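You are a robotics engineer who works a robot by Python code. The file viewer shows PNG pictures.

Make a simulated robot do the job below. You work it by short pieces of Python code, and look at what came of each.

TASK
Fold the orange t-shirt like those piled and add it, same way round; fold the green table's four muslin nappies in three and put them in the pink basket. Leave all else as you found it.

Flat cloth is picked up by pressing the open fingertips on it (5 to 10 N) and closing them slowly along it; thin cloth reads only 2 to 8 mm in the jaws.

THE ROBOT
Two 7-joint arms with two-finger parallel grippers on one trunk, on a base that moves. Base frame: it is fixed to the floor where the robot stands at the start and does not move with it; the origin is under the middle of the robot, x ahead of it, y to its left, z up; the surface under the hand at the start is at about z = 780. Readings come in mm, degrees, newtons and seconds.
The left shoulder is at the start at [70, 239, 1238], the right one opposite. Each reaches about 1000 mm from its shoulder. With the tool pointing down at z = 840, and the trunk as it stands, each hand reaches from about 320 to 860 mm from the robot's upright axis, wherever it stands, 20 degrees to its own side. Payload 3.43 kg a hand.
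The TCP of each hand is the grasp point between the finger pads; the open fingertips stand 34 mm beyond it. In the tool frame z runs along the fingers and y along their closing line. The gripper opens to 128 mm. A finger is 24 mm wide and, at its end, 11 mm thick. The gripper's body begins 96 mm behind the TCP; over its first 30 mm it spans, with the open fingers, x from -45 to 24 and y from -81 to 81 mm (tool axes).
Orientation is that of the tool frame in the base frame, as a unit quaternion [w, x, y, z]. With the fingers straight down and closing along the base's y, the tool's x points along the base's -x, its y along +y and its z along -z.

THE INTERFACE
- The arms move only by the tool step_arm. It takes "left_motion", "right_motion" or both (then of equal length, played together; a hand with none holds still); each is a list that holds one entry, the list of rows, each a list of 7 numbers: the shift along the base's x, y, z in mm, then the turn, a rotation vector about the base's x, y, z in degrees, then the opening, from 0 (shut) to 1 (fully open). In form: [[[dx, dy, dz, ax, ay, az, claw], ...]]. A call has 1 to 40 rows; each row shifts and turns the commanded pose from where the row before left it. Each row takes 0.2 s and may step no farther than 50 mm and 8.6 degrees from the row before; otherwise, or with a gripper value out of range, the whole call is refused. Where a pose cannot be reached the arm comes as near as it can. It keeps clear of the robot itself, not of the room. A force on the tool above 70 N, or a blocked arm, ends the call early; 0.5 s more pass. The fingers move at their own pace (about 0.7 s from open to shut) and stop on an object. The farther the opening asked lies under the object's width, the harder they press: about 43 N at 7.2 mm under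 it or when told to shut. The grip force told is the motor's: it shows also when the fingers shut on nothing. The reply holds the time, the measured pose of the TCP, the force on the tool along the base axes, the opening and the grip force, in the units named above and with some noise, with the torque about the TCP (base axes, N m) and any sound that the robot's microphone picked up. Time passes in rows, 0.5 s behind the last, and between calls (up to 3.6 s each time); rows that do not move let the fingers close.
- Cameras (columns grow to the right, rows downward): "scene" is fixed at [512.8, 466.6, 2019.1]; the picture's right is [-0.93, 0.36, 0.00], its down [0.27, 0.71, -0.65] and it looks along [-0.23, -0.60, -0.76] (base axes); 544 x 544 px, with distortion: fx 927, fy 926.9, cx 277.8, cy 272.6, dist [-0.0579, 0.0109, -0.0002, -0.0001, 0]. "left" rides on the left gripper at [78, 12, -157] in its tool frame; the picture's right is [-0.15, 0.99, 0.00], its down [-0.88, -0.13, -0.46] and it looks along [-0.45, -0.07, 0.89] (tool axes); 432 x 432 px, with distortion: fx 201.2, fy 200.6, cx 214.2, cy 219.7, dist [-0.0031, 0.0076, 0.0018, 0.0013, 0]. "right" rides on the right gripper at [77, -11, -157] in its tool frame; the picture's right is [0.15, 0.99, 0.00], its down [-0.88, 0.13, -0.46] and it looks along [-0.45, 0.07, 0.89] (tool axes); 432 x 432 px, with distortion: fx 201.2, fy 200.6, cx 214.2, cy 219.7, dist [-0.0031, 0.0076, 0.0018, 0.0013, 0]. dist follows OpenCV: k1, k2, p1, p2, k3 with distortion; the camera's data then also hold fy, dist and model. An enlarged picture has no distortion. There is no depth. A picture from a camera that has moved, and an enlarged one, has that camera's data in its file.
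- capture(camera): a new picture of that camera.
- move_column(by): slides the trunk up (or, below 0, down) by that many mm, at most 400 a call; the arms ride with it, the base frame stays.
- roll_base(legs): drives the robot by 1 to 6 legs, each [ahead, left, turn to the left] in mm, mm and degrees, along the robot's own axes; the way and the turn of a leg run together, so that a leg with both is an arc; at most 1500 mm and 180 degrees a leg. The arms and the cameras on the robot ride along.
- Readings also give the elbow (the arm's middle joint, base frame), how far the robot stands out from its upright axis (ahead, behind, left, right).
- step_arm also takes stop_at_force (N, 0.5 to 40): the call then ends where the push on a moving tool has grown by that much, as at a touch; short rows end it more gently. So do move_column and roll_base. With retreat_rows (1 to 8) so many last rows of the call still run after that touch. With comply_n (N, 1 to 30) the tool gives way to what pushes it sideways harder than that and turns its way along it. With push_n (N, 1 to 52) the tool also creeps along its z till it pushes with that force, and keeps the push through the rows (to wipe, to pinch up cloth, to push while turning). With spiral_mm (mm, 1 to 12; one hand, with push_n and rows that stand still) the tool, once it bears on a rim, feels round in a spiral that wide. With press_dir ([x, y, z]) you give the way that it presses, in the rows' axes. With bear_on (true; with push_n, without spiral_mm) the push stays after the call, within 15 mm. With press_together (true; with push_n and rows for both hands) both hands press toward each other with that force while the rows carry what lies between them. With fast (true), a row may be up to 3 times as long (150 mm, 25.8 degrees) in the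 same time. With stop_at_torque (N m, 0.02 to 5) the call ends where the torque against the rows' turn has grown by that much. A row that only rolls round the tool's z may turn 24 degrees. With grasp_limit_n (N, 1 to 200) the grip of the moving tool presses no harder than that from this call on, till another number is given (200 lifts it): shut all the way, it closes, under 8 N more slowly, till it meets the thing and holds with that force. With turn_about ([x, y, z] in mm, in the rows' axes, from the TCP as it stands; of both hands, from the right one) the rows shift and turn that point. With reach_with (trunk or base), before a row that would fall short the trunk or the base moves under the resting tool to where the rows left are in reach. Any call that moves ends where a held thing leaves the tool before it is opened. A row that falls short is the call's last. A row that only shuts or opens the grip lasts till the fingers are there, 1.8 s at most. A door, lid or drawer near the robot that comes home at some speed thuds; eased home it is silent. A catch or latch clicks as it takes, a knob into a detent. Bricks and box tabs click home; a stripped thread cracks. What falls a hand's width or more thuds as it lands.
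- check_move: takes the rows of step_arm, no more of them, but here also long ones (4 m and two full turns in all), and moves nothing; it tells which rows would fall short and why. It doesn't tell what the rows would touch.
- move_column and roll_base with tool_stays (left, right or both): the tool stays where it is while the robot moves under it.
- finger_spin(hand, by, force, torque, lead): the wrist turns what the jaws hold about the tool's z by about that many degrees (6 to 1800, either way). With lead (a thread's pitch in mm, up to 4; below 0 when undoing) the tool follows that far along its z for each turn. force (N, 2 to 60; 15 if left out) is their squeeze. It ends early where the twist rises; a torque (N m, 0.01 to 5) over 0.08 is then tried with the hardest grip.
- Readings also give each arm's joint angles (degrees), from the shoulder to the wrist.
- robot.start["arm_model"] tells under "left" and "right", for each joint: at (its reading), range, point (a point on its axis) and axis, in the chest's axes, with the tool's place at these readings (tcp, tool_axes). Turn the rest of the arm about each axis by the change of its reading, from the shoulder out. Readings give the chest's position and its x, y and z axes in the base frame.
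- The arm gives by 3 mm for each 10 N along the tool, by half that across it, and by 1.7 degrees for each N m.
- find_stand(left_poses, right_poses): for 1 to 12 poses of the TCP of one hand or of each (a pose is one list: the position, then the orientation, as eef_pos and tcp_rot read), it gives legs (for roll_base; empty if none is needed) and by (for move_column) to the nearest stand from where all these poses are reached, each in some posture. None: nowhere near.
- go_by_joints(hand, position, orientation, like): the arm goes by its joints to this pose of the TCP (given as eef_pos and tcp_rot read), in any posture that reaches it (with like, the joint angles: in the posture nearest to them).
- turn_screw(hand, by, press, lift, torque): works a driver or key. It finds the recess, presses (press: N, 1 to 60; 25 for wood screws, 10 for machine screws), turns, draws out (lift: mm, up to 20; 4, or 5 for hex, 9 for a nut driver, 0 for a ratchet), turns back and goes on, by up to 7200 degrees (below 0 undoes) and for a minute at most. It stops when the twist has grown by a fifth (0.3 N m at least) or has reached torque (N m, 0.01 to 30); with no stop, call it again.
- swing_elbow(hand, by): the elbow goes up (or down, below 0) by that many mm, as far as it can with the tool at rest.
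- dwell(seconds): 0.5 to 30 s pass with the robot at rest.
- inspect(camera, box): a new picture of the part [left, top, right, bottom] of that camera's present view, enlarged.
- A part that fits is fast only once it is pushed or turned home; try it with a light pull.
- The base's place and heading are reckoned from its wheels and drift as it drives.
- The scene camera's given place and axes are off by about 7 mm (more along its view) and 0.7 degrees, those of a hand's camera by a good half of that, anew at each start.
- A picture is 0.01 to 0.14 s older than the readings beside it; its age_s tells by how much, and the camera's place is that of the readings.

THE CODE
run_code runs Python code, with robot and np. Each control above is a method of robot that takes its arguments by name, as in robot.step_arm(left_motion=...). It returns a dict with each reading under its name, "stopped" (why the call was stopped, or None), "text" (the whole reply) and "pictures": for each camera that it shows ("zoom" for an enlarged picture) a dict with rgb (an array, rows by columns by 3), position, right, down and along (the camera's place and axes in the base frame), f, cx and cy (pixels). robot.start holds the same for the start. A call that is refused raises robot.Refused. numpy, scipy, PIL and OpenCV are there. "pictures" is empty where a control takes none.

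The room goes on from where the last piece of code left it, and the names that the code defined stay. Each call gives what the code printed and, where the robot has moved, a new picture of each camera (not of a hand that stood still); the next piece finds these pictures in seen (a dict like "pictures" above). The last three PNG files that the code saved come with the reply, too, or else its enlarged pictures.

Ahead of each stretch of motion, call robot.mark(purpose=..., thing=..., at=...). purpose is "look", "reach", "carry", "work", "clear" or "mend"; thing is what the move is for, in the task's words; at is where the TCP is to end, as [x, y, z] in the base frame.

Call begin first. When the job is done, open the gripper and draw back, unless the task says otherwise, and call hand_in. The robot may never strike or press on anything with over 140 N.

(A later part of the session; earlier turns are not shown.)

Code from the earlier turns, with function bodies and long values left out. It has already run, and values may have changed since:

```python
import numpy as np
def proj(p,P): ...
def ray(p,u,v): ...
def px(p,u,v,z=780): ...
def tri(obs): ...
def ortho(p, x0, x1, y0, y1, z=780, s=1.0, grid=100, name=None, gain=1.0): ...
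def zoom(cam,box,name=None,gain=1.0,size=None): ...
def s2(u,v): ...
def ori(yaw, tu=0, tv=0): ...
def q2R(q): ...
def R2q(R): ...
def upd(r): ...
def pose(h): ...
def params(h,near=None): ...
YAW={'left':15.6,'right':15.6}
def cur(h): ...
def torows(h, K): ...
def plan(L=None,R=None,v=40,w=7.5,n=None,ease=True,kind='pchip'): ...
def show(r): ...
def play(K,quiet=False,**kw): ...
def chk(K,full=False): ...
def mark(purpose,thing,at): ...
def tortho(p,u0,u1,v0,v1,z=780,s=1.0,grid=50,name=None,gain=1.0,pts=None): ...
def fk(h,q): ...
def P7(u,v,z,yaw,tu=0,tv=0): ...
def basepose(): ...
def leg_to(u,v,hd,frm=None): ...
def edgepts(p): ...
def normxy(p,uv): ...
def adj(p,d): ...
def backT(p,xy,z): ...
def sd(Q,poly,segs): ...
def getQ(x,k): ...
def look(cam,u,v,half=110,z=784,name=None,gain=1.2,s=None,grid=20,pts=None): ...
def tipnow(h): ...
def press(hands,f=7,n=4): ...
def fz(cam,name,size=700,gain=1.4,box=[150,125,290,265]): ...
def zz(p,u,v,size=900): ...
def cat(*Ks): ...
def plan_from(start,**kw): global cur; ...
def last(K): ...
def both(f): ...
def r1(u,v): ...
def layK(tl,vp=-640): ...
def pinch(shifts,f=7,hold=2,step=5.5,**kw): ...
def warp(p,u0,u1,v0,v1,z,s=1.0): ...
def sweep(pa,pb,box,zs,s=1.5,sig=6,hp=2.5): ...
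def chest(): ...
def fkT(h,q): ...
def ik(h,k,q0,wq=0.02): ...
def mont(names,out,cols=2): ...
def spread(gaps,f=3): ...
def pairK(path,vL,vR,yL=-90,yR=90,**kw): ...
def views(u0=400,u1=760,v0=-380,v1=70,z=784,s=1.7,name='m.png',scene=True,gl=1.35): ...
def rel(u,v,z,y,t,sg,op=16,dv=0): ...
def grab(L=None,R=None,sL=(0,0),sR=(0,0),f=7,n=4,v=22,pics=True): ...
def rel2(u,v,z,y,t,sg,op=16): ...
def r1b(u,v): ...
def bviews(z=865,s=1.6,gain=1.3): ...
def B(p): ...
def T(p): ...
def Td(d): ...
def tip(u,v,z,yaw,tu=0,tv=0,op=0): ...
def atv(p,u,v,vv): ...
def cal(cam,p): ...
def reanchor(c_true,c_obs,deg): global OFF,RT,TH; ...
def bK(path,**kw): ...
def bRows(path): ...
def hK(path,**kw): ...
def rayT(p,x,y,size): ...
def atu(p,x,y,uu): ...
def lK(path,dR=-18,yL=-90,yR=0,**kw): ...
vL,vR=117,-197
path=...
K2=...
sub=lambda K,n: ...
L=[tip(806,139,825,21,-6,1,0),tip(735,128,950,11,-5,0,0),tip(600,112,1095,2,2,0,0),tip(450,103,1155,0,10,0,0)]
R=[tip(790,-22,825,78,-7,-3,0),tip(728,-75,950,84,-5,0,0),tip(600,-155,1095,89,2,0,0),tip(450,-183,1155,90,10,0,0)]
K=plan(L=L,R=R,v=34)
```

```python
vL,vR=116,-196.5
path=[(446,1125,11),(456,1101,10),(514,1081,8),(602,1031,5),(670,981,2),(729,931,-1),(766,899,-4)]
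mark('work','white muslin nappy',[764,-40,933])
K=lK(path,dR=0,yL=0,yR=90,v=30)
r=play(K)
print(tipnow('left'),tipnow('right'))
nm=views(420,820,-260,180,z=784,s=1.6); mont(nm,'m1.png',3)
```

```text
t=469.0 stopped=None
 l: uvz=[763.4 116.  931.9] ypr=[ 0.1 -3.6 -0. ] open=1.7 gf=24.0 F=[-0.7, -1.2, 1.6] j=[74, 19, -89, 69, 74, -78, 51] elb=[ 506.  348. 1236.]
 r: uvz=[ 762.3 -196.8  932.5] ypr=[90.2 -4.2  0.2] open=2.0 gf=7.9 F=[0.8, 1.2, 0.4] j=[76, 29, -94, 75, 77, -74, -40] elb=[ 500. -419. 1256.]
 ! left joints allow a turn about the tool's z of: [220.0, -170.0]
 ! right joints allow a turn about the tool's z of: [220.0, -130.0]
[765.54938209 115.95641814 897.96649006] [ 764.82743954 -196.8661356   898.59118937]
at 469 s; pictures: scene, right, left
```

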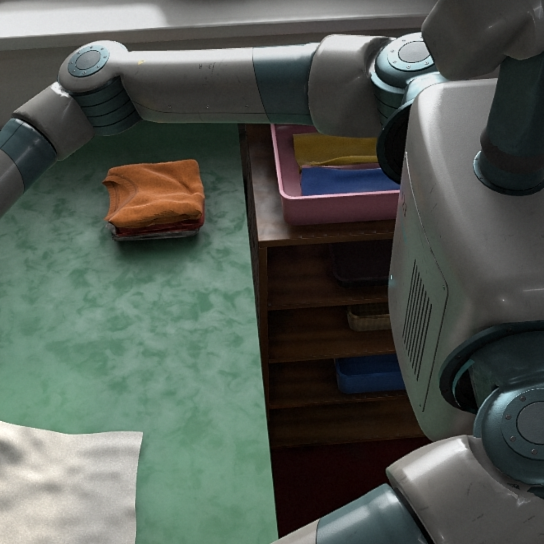

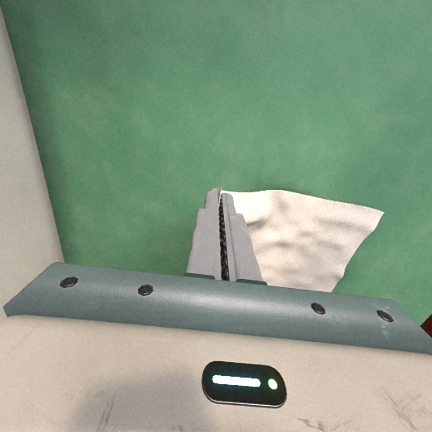

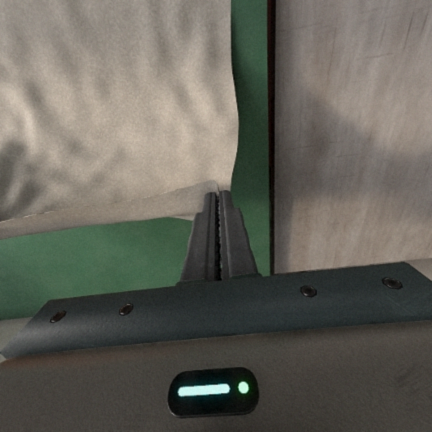

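```python
nm=views(420,820,-260,180,z=783,s=1.45); mont(nm,'m1.png',3)
```

```text
at 469 s; pictures: m1.png
```

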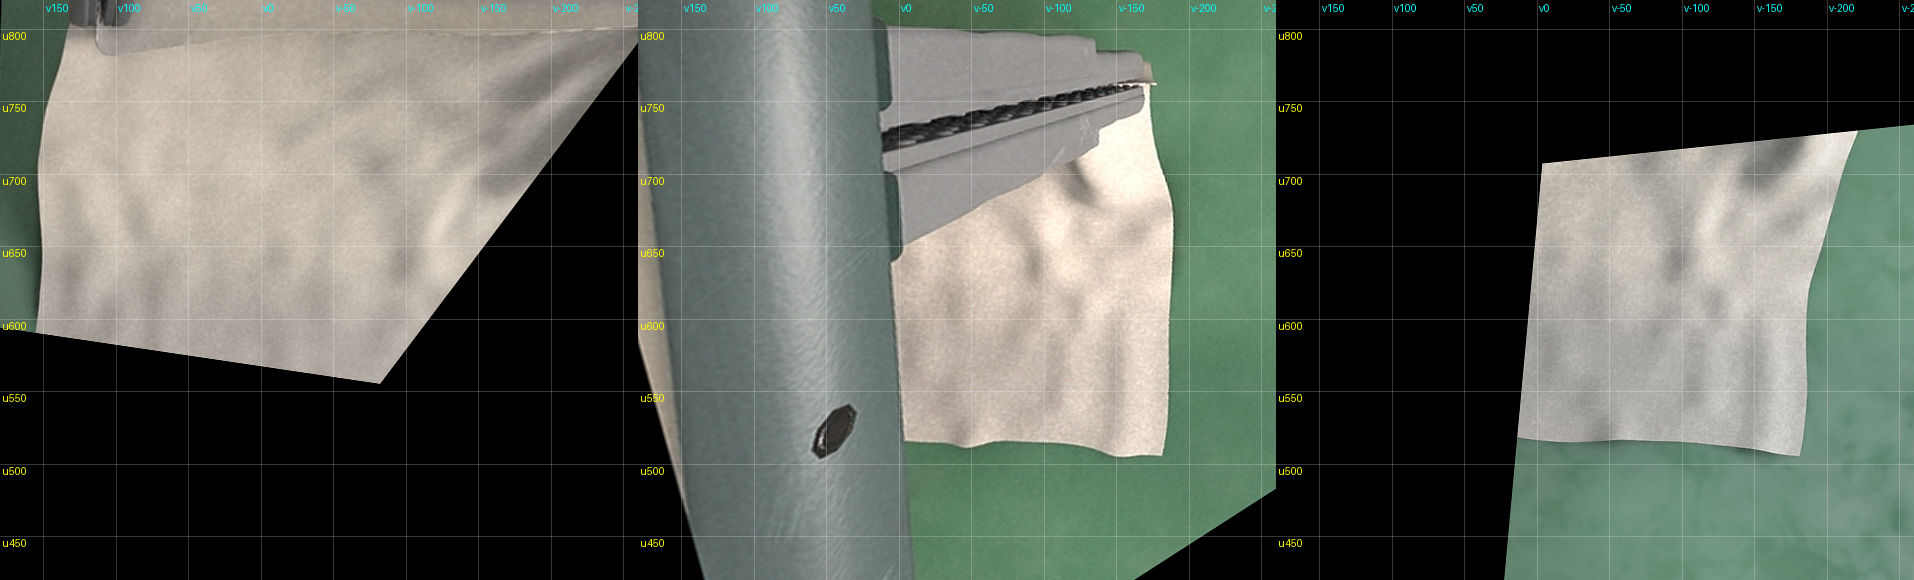

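```python
mark('work','white muslin nappy',[645,-20,826])
L=[tip(770,119,880,0,-4,0),tip(757,126,870,0,-5,2),tip(720,134,857,0,-7,8),tip(686,137,830,0,-9,15),tip(667,137,795,0,-10,20)]
R=[tip(764,-193,880,90,-6),tip(748,-186,870,90,-9),tip(707,-178,857,90,-15),tip(673,-175,830,90,-20),tip(654,-175,795,90,-25)]
K=plan(L=L,R=R,v=22); chk(K)
r=play(K)
print(tipnow('left'),tipnow('right'))
nm=views(480,820,-240,200,z=786,s=1.45); mont(nm,'m1.png',3)
fz('left','a.png',700,1.5,box=[90,80,310,300]); fz('right','b.png',700,1.0,box=[110,80,330,300]); mont(['a.png','b.png'],'m2.png')
```

```text
check 10 rows: every row is in reach
t=472.4 stopped=None
 l: uvz=[661.  149.2 826.4] ypr=[ -0.1 -10.3  19.8] open=1.7 gf=23.8 F=[0.7, -1.8, 0.6] j=[57, 38, -87, 90, 67, -51, 53] elb=[ 407.  471. 1158.]
 r: uvz=[ 640.5 -175.7  825.9] ypr=[ 89.7 -24.7   0.2] open=2.0 gf=7.6 F=[1.5, -0.6, 1.3] j=[62, 36, -103, 104, 33, -66, -2] elb=[ 443. -471. 1177.]
 ! left joints allow a turn about the tool's z of: [240.0, -170.0]
 ! right joints allow a turn about the tool's z of: [260.0, -200.0]
[667.02592162 137.69128931 794.95712655] [ 654.71811923 -175.77681044  795.01299915]
at 472 s; pictures: scene, right, left, m1.png, m2.png
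```

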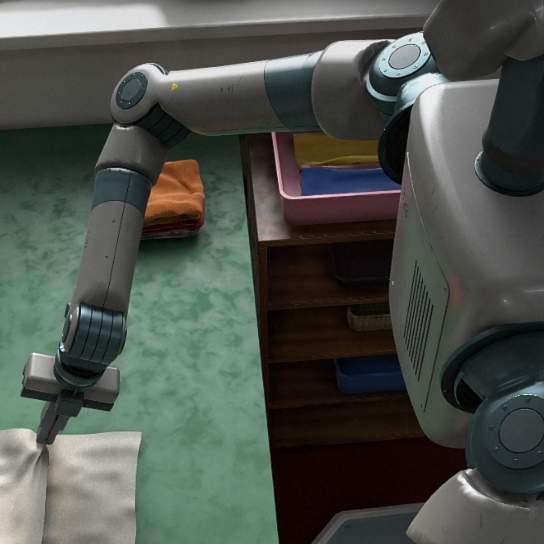

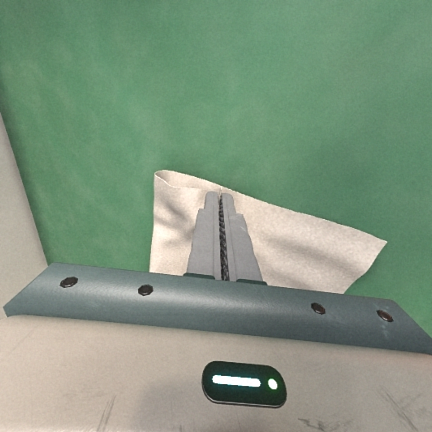

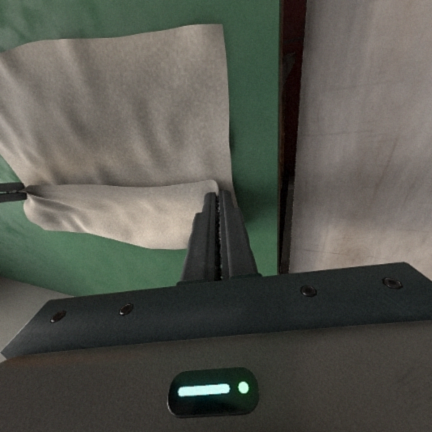

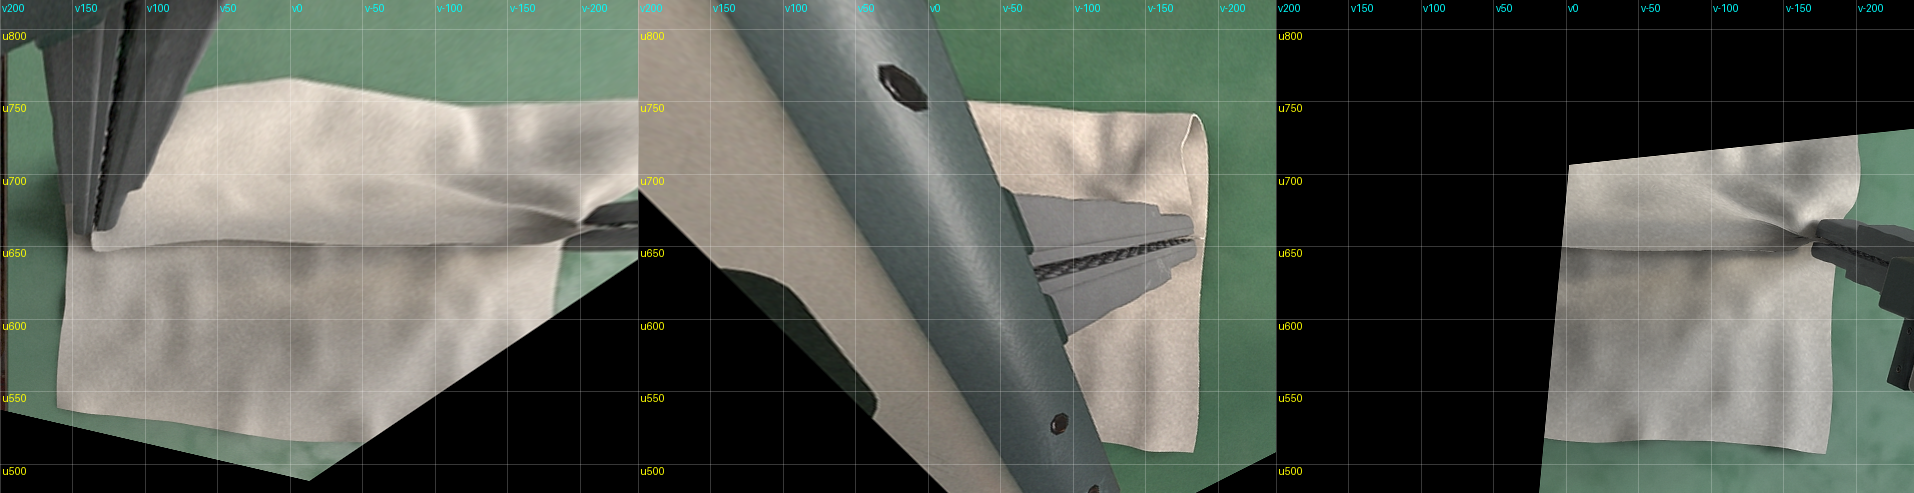

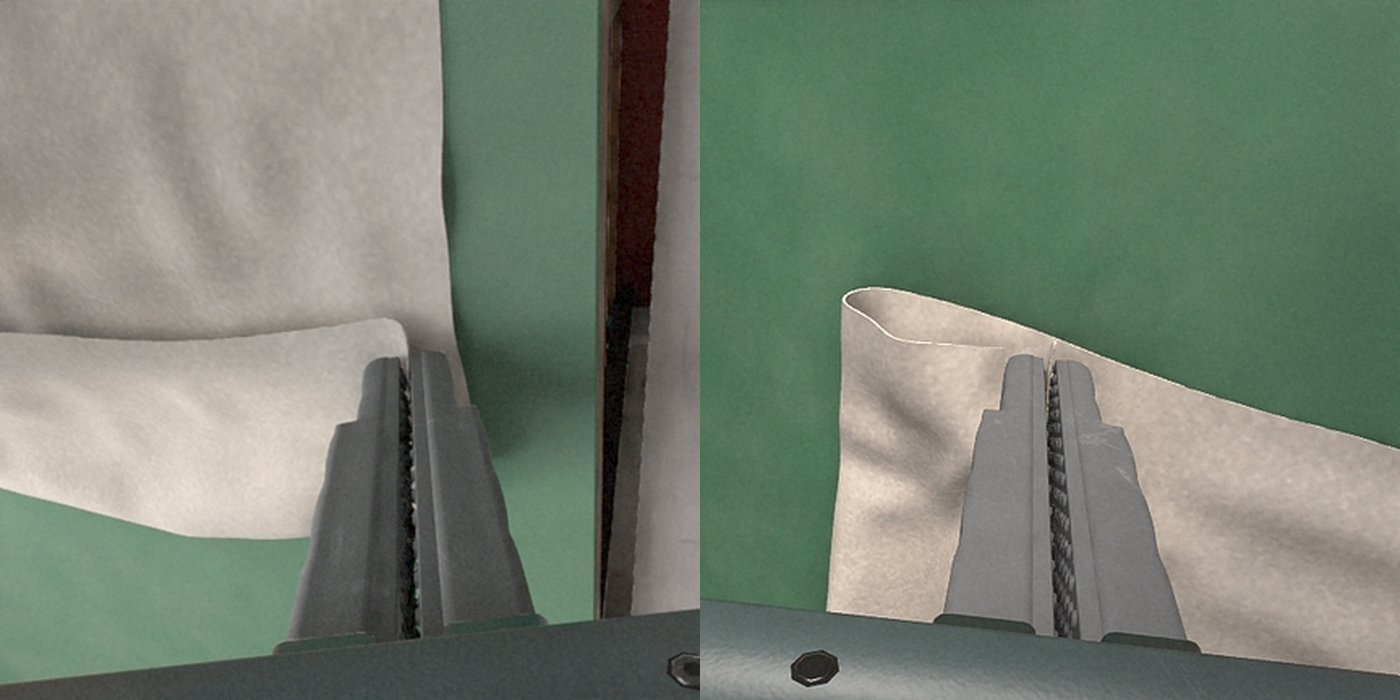

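```python
mark('clear','white muslin nappy',[752,-20,862])
u,v,z=675,137,795
Lr=[tip(671,137,z,0,-10,20,0),tip(u,v,z,0,-10,20,0),tip(u,v,z+3,0,-10,20,16),tip(u,v+1,z+5,0,-10,20,16),tip(u,v+4,z+6,0,-10,20,16),tip(u,v+14,z+11,0,-10,18,16),tip(u,v+27,z+22,0,-9,12,16)]
Rr=[tip(654,-175,795,90,-25,0,0)]*2+rel2(654,-175,795,90,-25,-1,16)
K1={'left':np.array(Lr),'right':np.array(Rr)}
K2=plan_from(last(K1),L=[tip(690,168,848,-25,-5,5,24),tip(735,148,848,-65,-2,0,34),tip(753,135,830,-90,0,0,34)],
   R=[tip(640,-175,848,90,-10,0,24),tip(700,-174,848,90,-3,0,34),tip(731,-173,830,90,0,0,34)],v=35)
K=cat(K1,K2); chk(K)
r=play(K)
print(tipnow('left'),tipnow('right'))
nm=views(480,820,-240,200,z=786,s=1.45); mont(nm,'m1.png',3)
fz('left','a.png',700,1.5,box=[110,60,330,280]); fz('right','b.png',700,1.0,box=[110,60,330,280]); mont(['a.png','b.png'],'m2.png')
```

```text
check 22 rows: every row is in reach
t=477.3 stopped=None
 l: uvz=[752.9 134.6 864. ] ypr=[-90.    0.3  -0.1] open=33.7 gf=0.0 F=[0.1, -0.1, 1.3] j=[72, 18, -98, 62, 81, -71, -44] elb=[ 504.  337. 1220.]
 r: uvz=[ 730.4 -173.3  863.8] ypr=[90.  -0.1 -0.1] open=34.3 gf=0.0 F=[0.6, 0.0, 0.4] j=[71, 25, -97, 72, 78, -71, -39] elb=[ 500. -397. 1220.]
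 ! left joints allow a turn about the tool's z of: [120.0, -220.0]
 ! right joints allow a turn about the tool's z of: [220.0, -130.0]
[752.64832744 134.65228453 830.0006796 ] [ 730.48221957 -173.22859962  829.80006796]
at 477 s; pictures: scene, right, left, m1.png, m2.png
```

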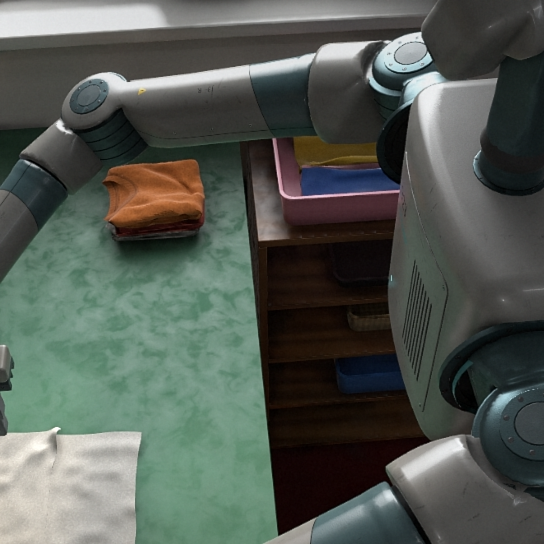

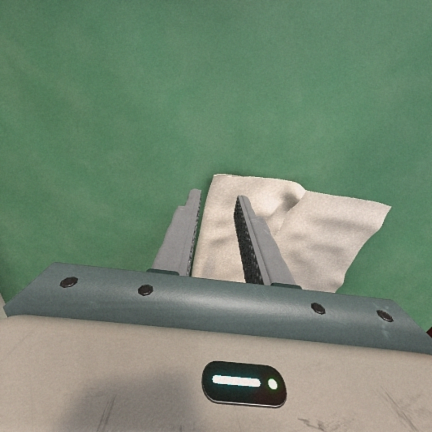

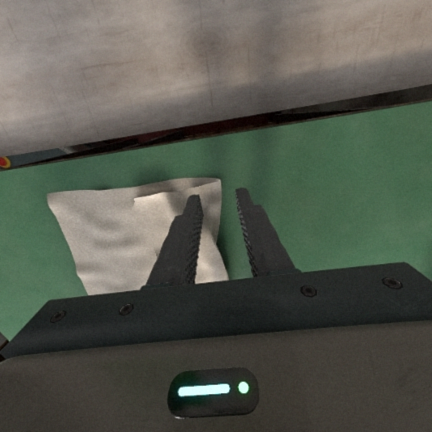

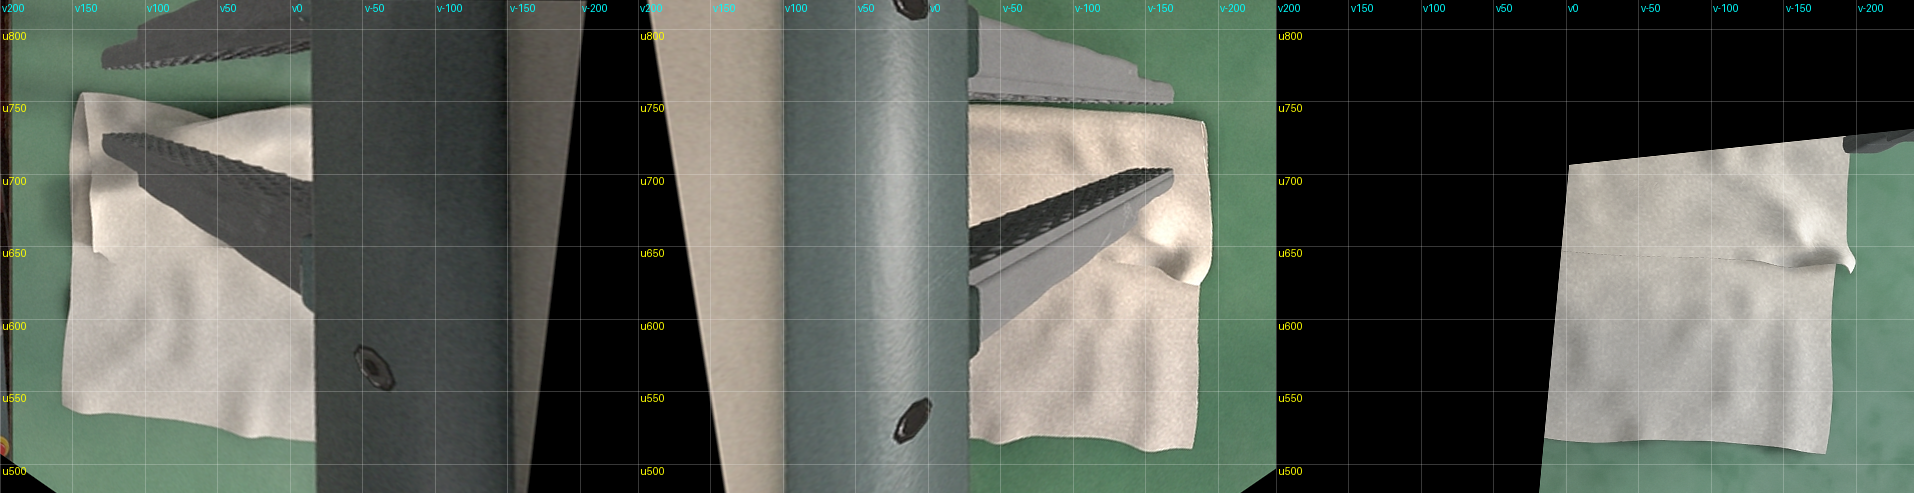

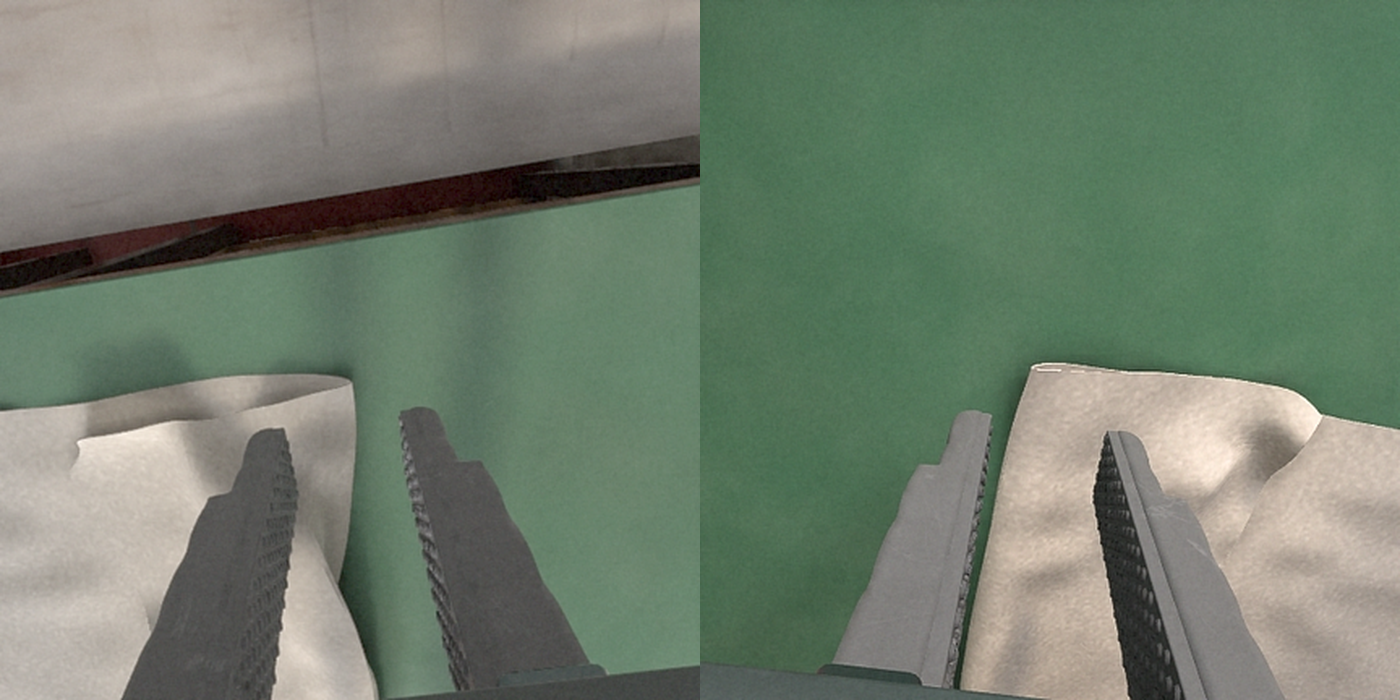

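```python
look('left',700,125,75,786,'a.png',1.5,s=6,grid=10)
look('right',700,-165,75,786,'b.png',1.0,s=6,grid=10)
mont(['a.png','b.png'],'m1.png')
zoom('left',[120,160,230,230],'a.png',1.5,950); zoom('right',[200,155,320,231],'b.png',0.9,950); mont(['a.png','b.png'],'m2.png')
```

```text
at 477 s; pictures: m1.png, m2.png
```

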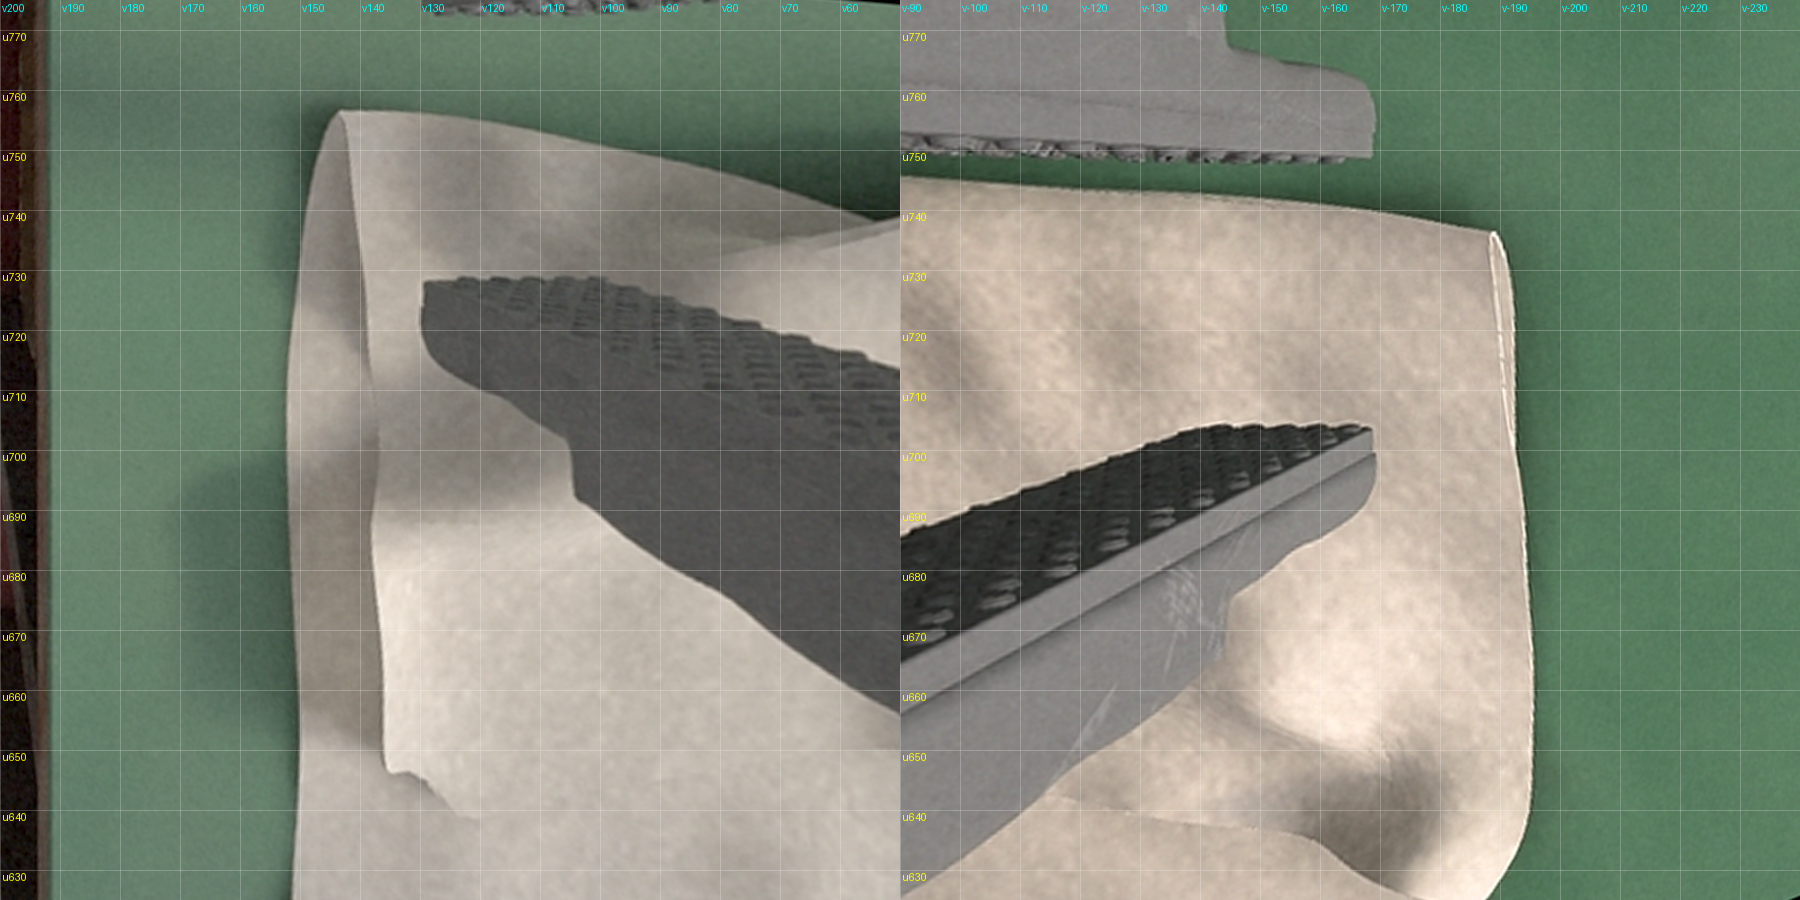

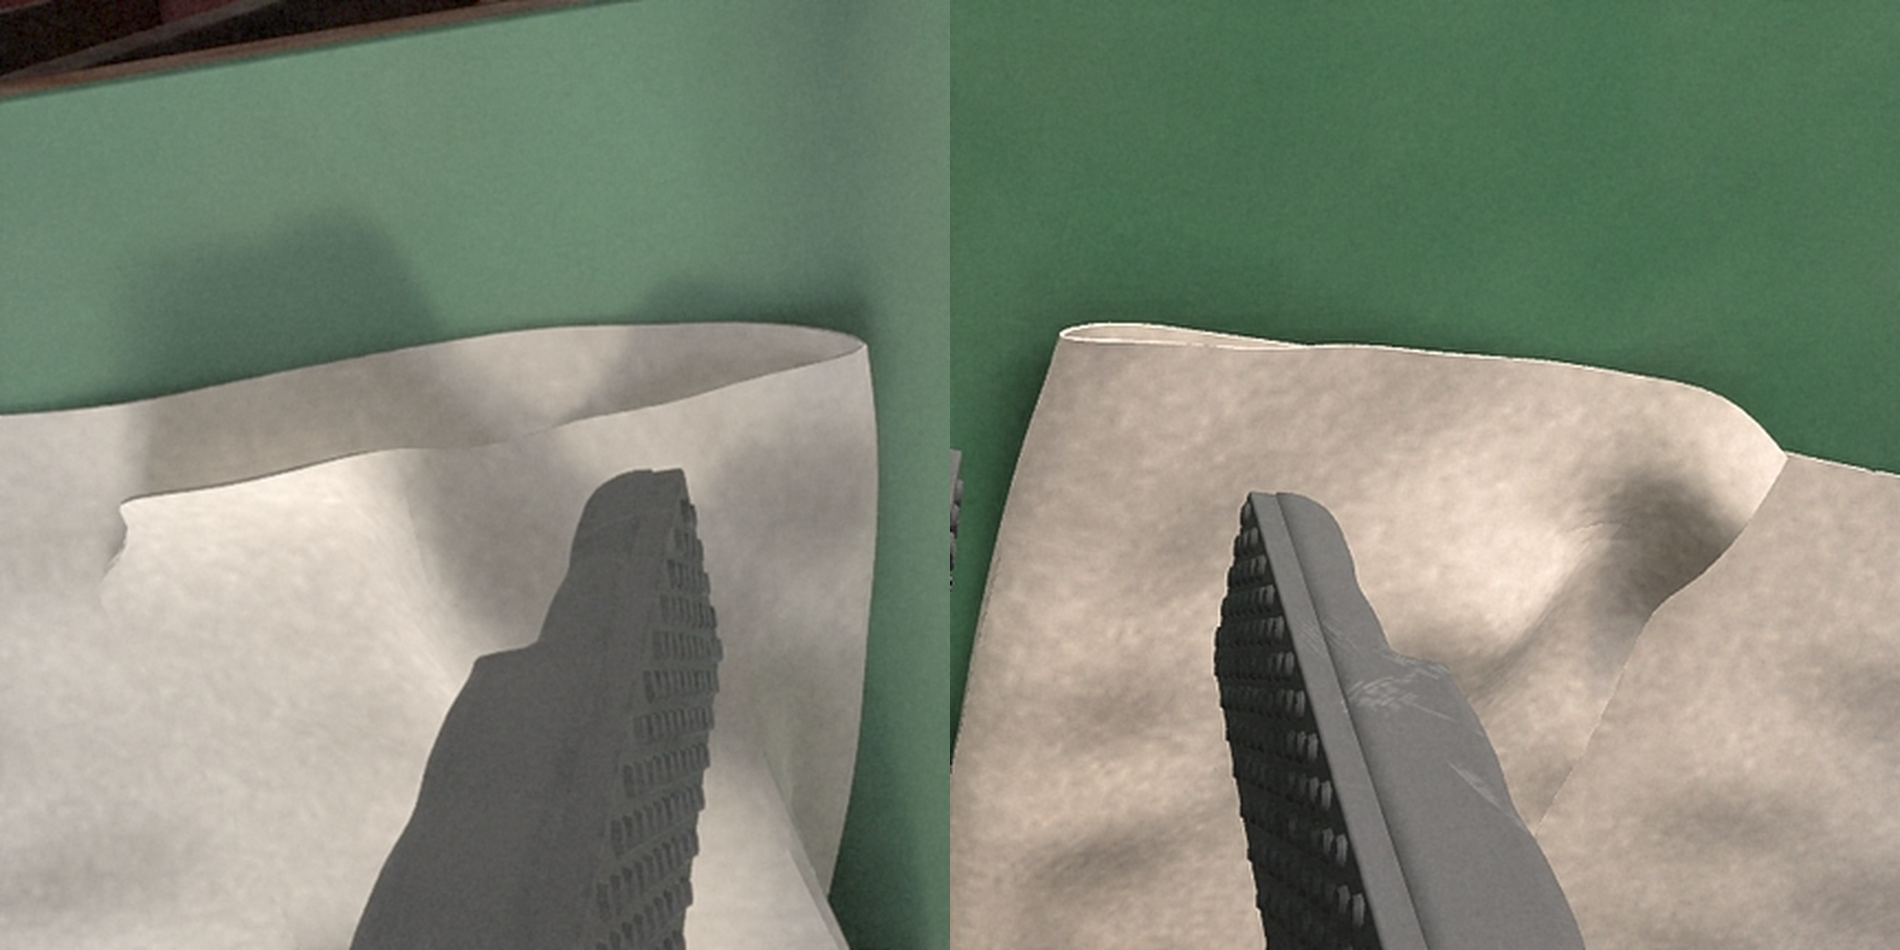

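```python
mark('reach','white muslin nappy',[737,-21,816])
r=play(plan(L=[tip(746,131,800,-90,0,0,34),tip(745,131,785,-90,0,0,34)],R=[tip(729,-174,800,90,0,0,34),tip(728.5,-174,785,90,0,0,34)],v=16),quiet=True)
r=play({h:np.array([cur(h)]*4) for h in ('left','right')},push_n=5)
print(tipnow('left'),tipnow('right'))
fz('left','a.png',800,1.5); fz('right','b.png',800,0.95); mont(['a.png','b.png'],'m1.png')
```

```text
t=479.7 stopped=None
 l: uvz=[745.5 131.  815.9] ypr=[-90.   -0.2  -0.1] open=33.7 gf=0.4 F=[-0.5, 0.2, 1.7] j=[69, 16, -99, 57, 80, -66, -46] elb=[ 498.  322. 1194.]
 r: uvz=[ 729.2 -173.8  815.4] ypr=[90.  -0.2 -0. ] open=34.3 gf=0.0 F=[0.8, -1.4, 6.3] j=[67, 23, -97, 66, 76, -67, -42] elb=[ 494. -381. 1191.]
 ! left joints allow a turn about the tool's z of: [120.0, -220.0]
 ! right joints allow a turn about the tool's z of: [220.0, -130.0]
[745.65606442 131.06995879 781.9003398 ] [ 729.32934588 -173.79346421  781.40013592]
at 480 s; pictures: scene, right, left, m1.png
```

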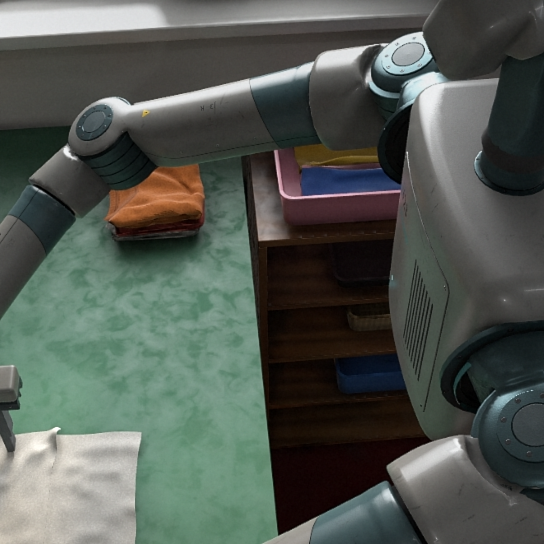

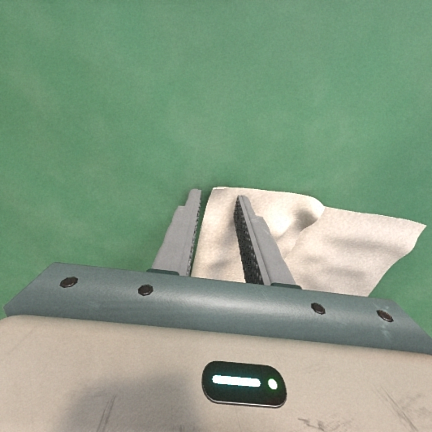

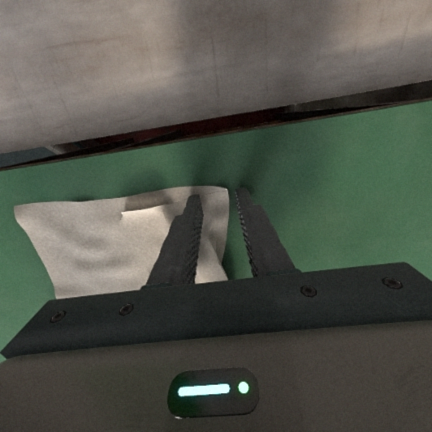

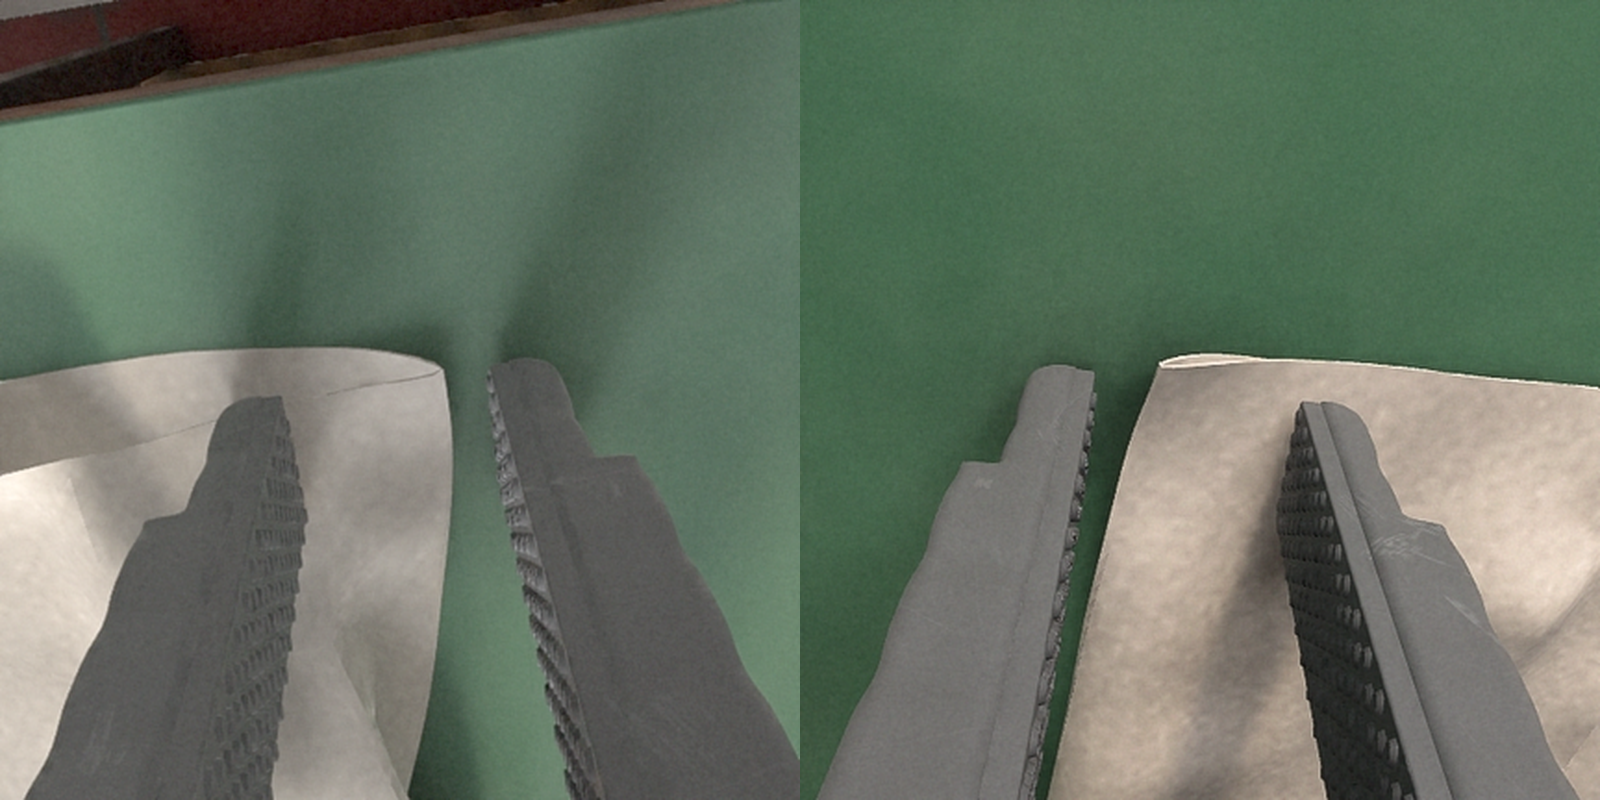

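```python
r=pinch({'left':(-14,0),'right':(-14,0)},f=5)
print(tipnow('left'),tipnow('right'))
fz('left','a.png',800,1.5); fz('right','b.png',800,0.95); mont(['a.png','b.png'],'m1.png')
```

```text
t=481.6 stopped=None
 l: uvz=[732.4 131.  816.3] ypr=[-89.8  -0.9   0.4] open=2.0 gf=28.6 F=[3.3, -0.3, 4.6] j=[69, 18, -100, 63, 78, -66, -42] elb=[ 495.  338. 1195.]
 r: uvz=[ 716.7 -173.2  815.4] ypr=[90.2 -0.3 -0. ] open=2.0 gf=26.2 F=[4.4, -1.6, 5.5] j=[67, 24, -97, 70, 75, -67, -40] elb=[ 491. -391. 1191.]
 ! left joints allow a turn about the tool's z of: [130.0, -220.0]
 ! right joints allow a turn about the tool's z of: [220.0, -130.0]
[732.91149598 130.7492321  782.30462265] [ 716.85319963 -173.15037318  781.40054387]
at 482 s; pictures: scene, right, left, m1.png
```

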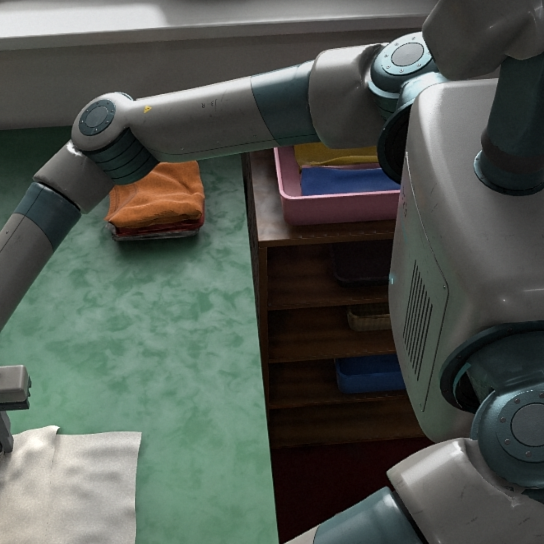

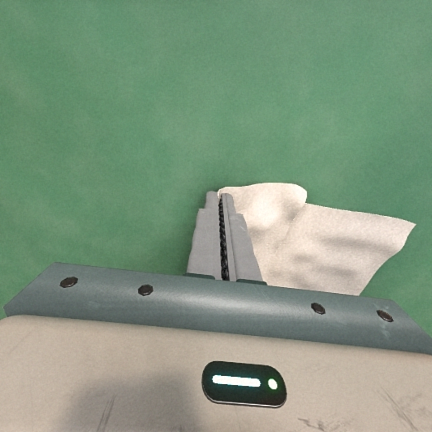

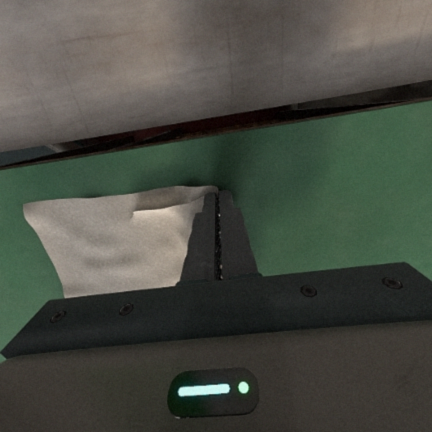

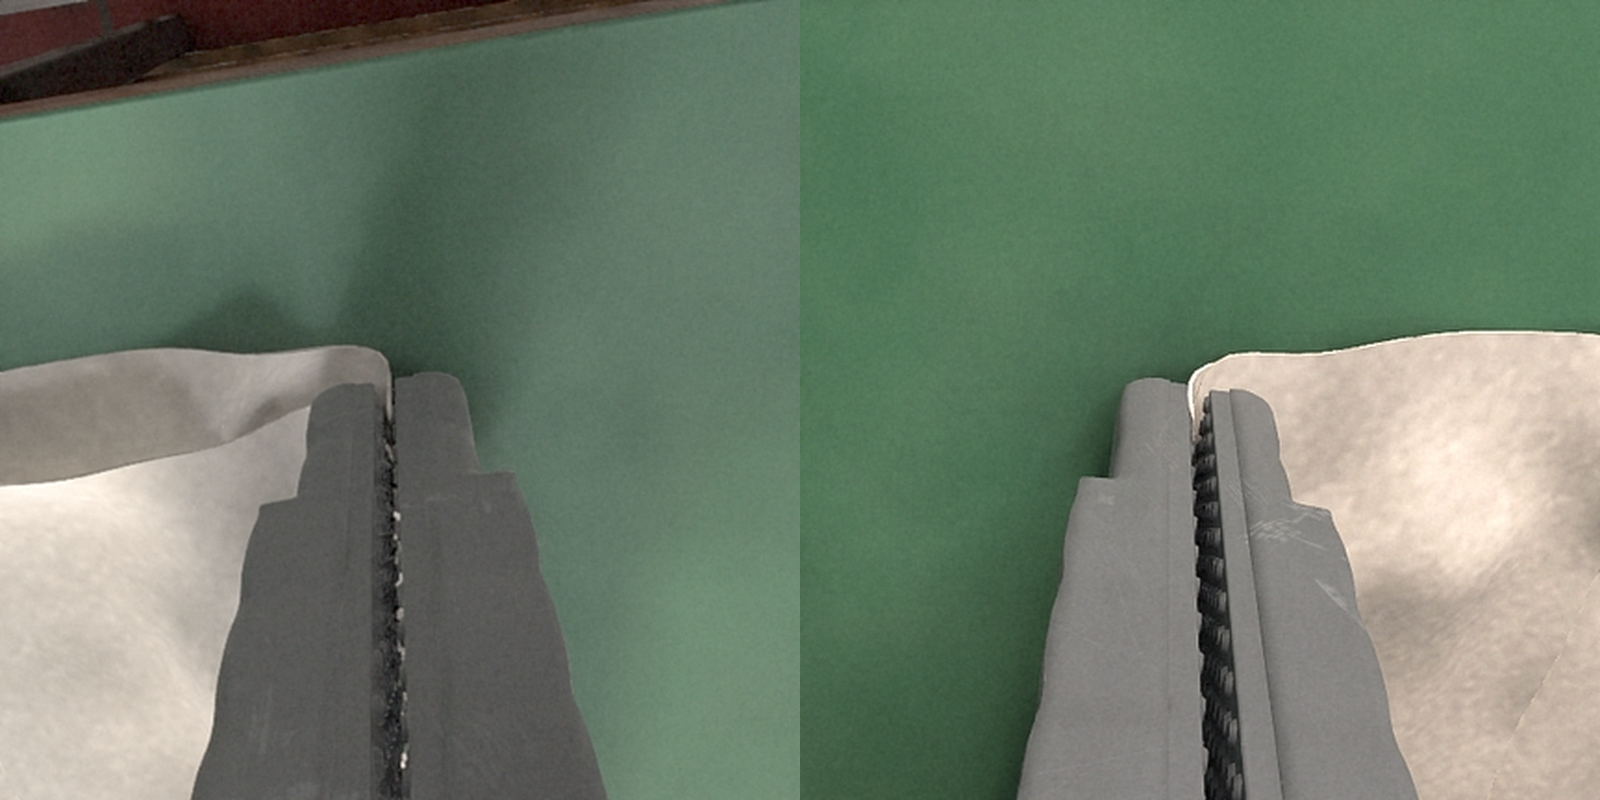

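```python
mark('carry','white muslin nappy',[526,0,1148])
L=[tip(722,132,815,-90,-2),tip(672,137,905,-90,-2),tip(590,146,1010,-90,0),tip(523,152,1114,-89.2,3)]
R=[tip(708,-173,815,90,-2),tip(662,-168,905,90,-2),tip(588,-159,1010,90,0),tip(527,-153,1114,90.8,3)]
K=plan(L=L,R=R,v=32); chk(K)
r=play(K)
print(tipnow('left'),tipnow('right'))
fz('left','a.png',660,1.5,box=[130,100,310,280]); fz('right','b.png',660,1.0,box=[130,100,310,280]); zoom('scene',[0,240,240,544],'c.png',1.2,520); mont(['a.png','b.png','c.png'],'m1.png',3)
```

```text
check 15 rows: every row is in reach
t=485.1 stopped=None
 l: uvz=[ 523.4  152.4 1145.7] ypr=[-89.5   3.5  -0.3] open=2.0 gf=28.8 F=[-0.3, 0.2, -0.6] j=[95, 39, -91, 123, 98, -90, -7] elb=[ 456.  481. 1382.]
 r: uvz=[ 527.6 -153.5 1145.2] ypr=[90.6  3.2  0.3] open=2.0 gf=25.8 F=[0.9, -0.1, -0.3] j=[92, 39, -87, 123, 96, -93, -5] elb=[ 477. -485. 1365.]
 ! left joints allow a turn about the tool's z of: [160.0, -180.0]
 ! right joints allow a turn about the tool's z of: [180.0, -160.0]
[ 521.30348467  152.59901896 1111.76558839] [ 525.66557402 -153.67318813 1111.25453758]
at 486 s; pictures: scene, right, left, m1.png
```

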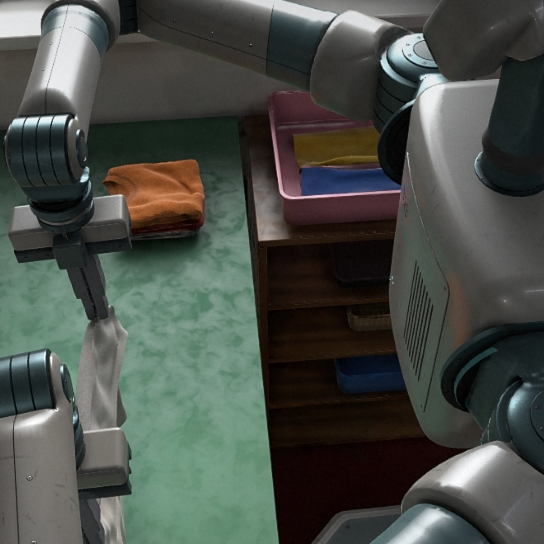

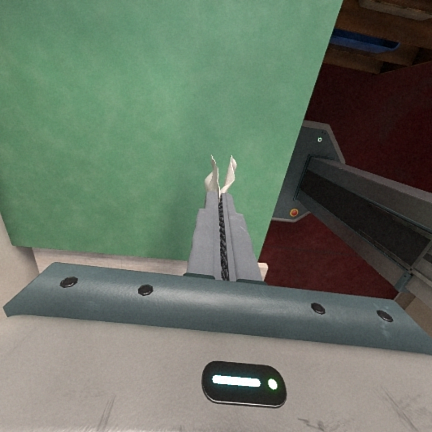

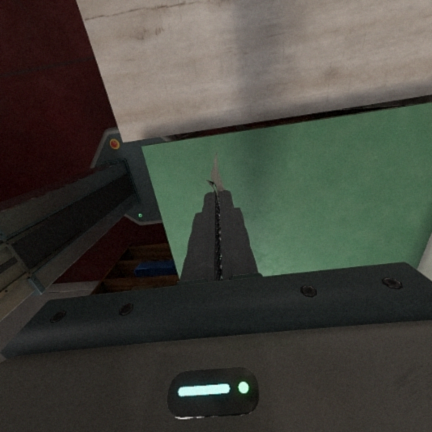

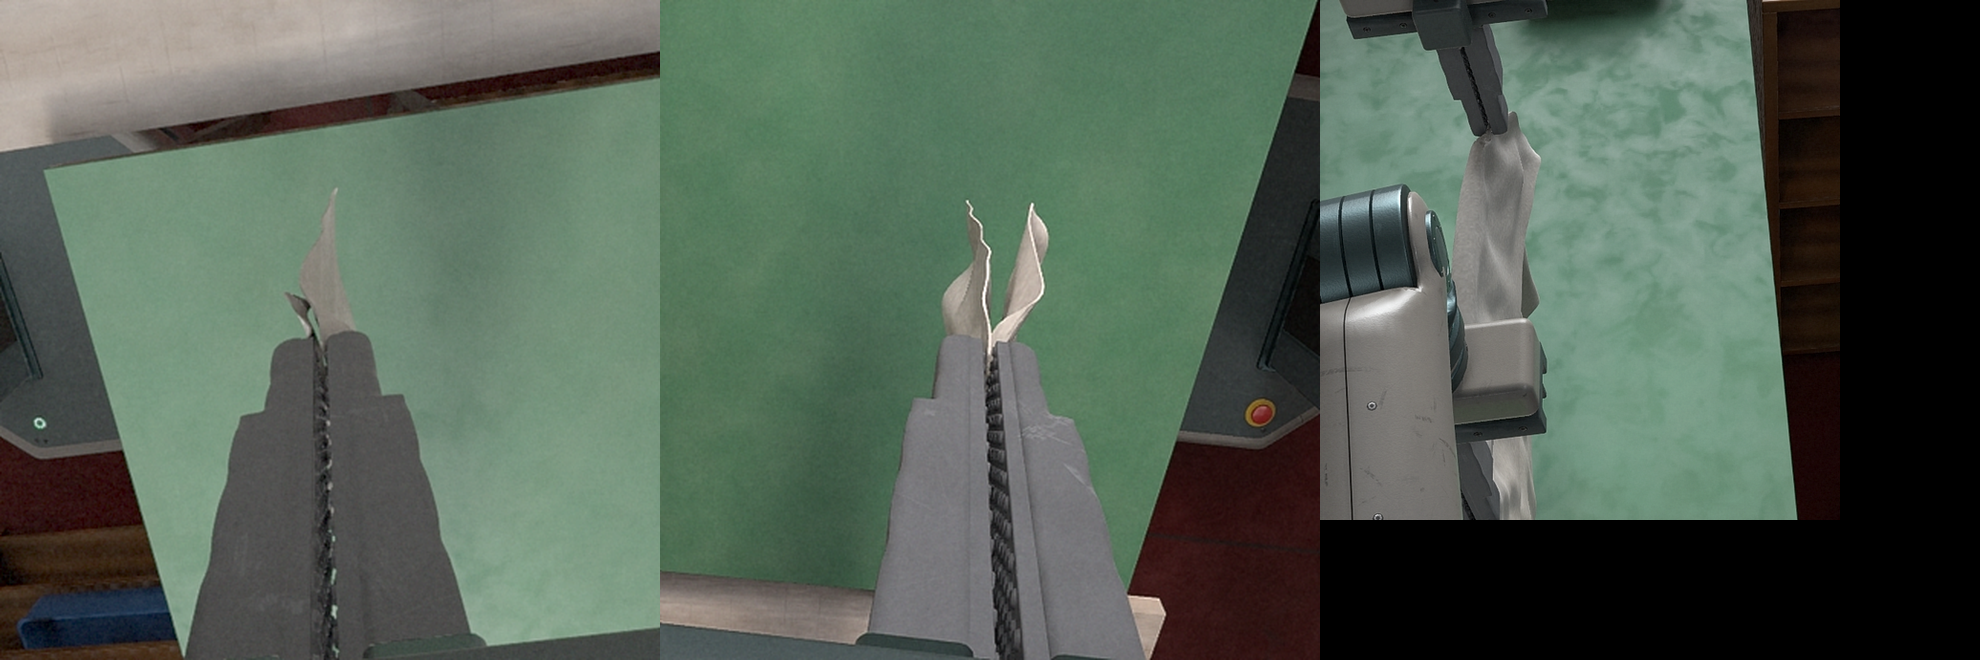

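```python
mark('carry','white muslin nappy',[-22,-666,1146])
b0=basepose()
l1=leg_to(-12,-190,-12); l2=leg_to(-22,-186,-90,frm=(-12,-190,-12)); print(l1,l2)
r=upd(robot.roll_base(legs=[l1,l2]))
b1=basepose()
for h in YAW: YAW[h]+=b1[2]-b0[2]
show(r); print(b1,tipnow('left'),tipnow('right'))
```

```text
[-39.37243065583536, -187.8341564944287, -12.799999999999999] [-10.169055406366072, -5.682964675859304, -78.0]
t=490.8 stopped=None
 l: uvz=[ 108.7 -680.  1145.7] ypr=[-183.5   -0.5   -3.5] open=2.0 gf=28.9 F=[-0.1, 0.1, 0.0] j=[95, 39, -91, 123, 98, -90, -7] elb=[ 440. -636. 1382.]
 r: uvz=[-197.3 -662.2 1145.3] ypr=[-3.3 -0.1 -3.2] open=2.0 gf=25.7 F=[-0.3, -0.8, -0.4] j=[92, 39, -87, 123, 96, -93, -5] elb=[-525. -588. 1364.]
[ -20.86681955 -189.7724278   -93.1       ] [ 108.95870445 -677.96985549 1111.76452671] [-197.17814908 -660.27535297 1111.35443783]
at 491 s; pictures: scene, right, left
```

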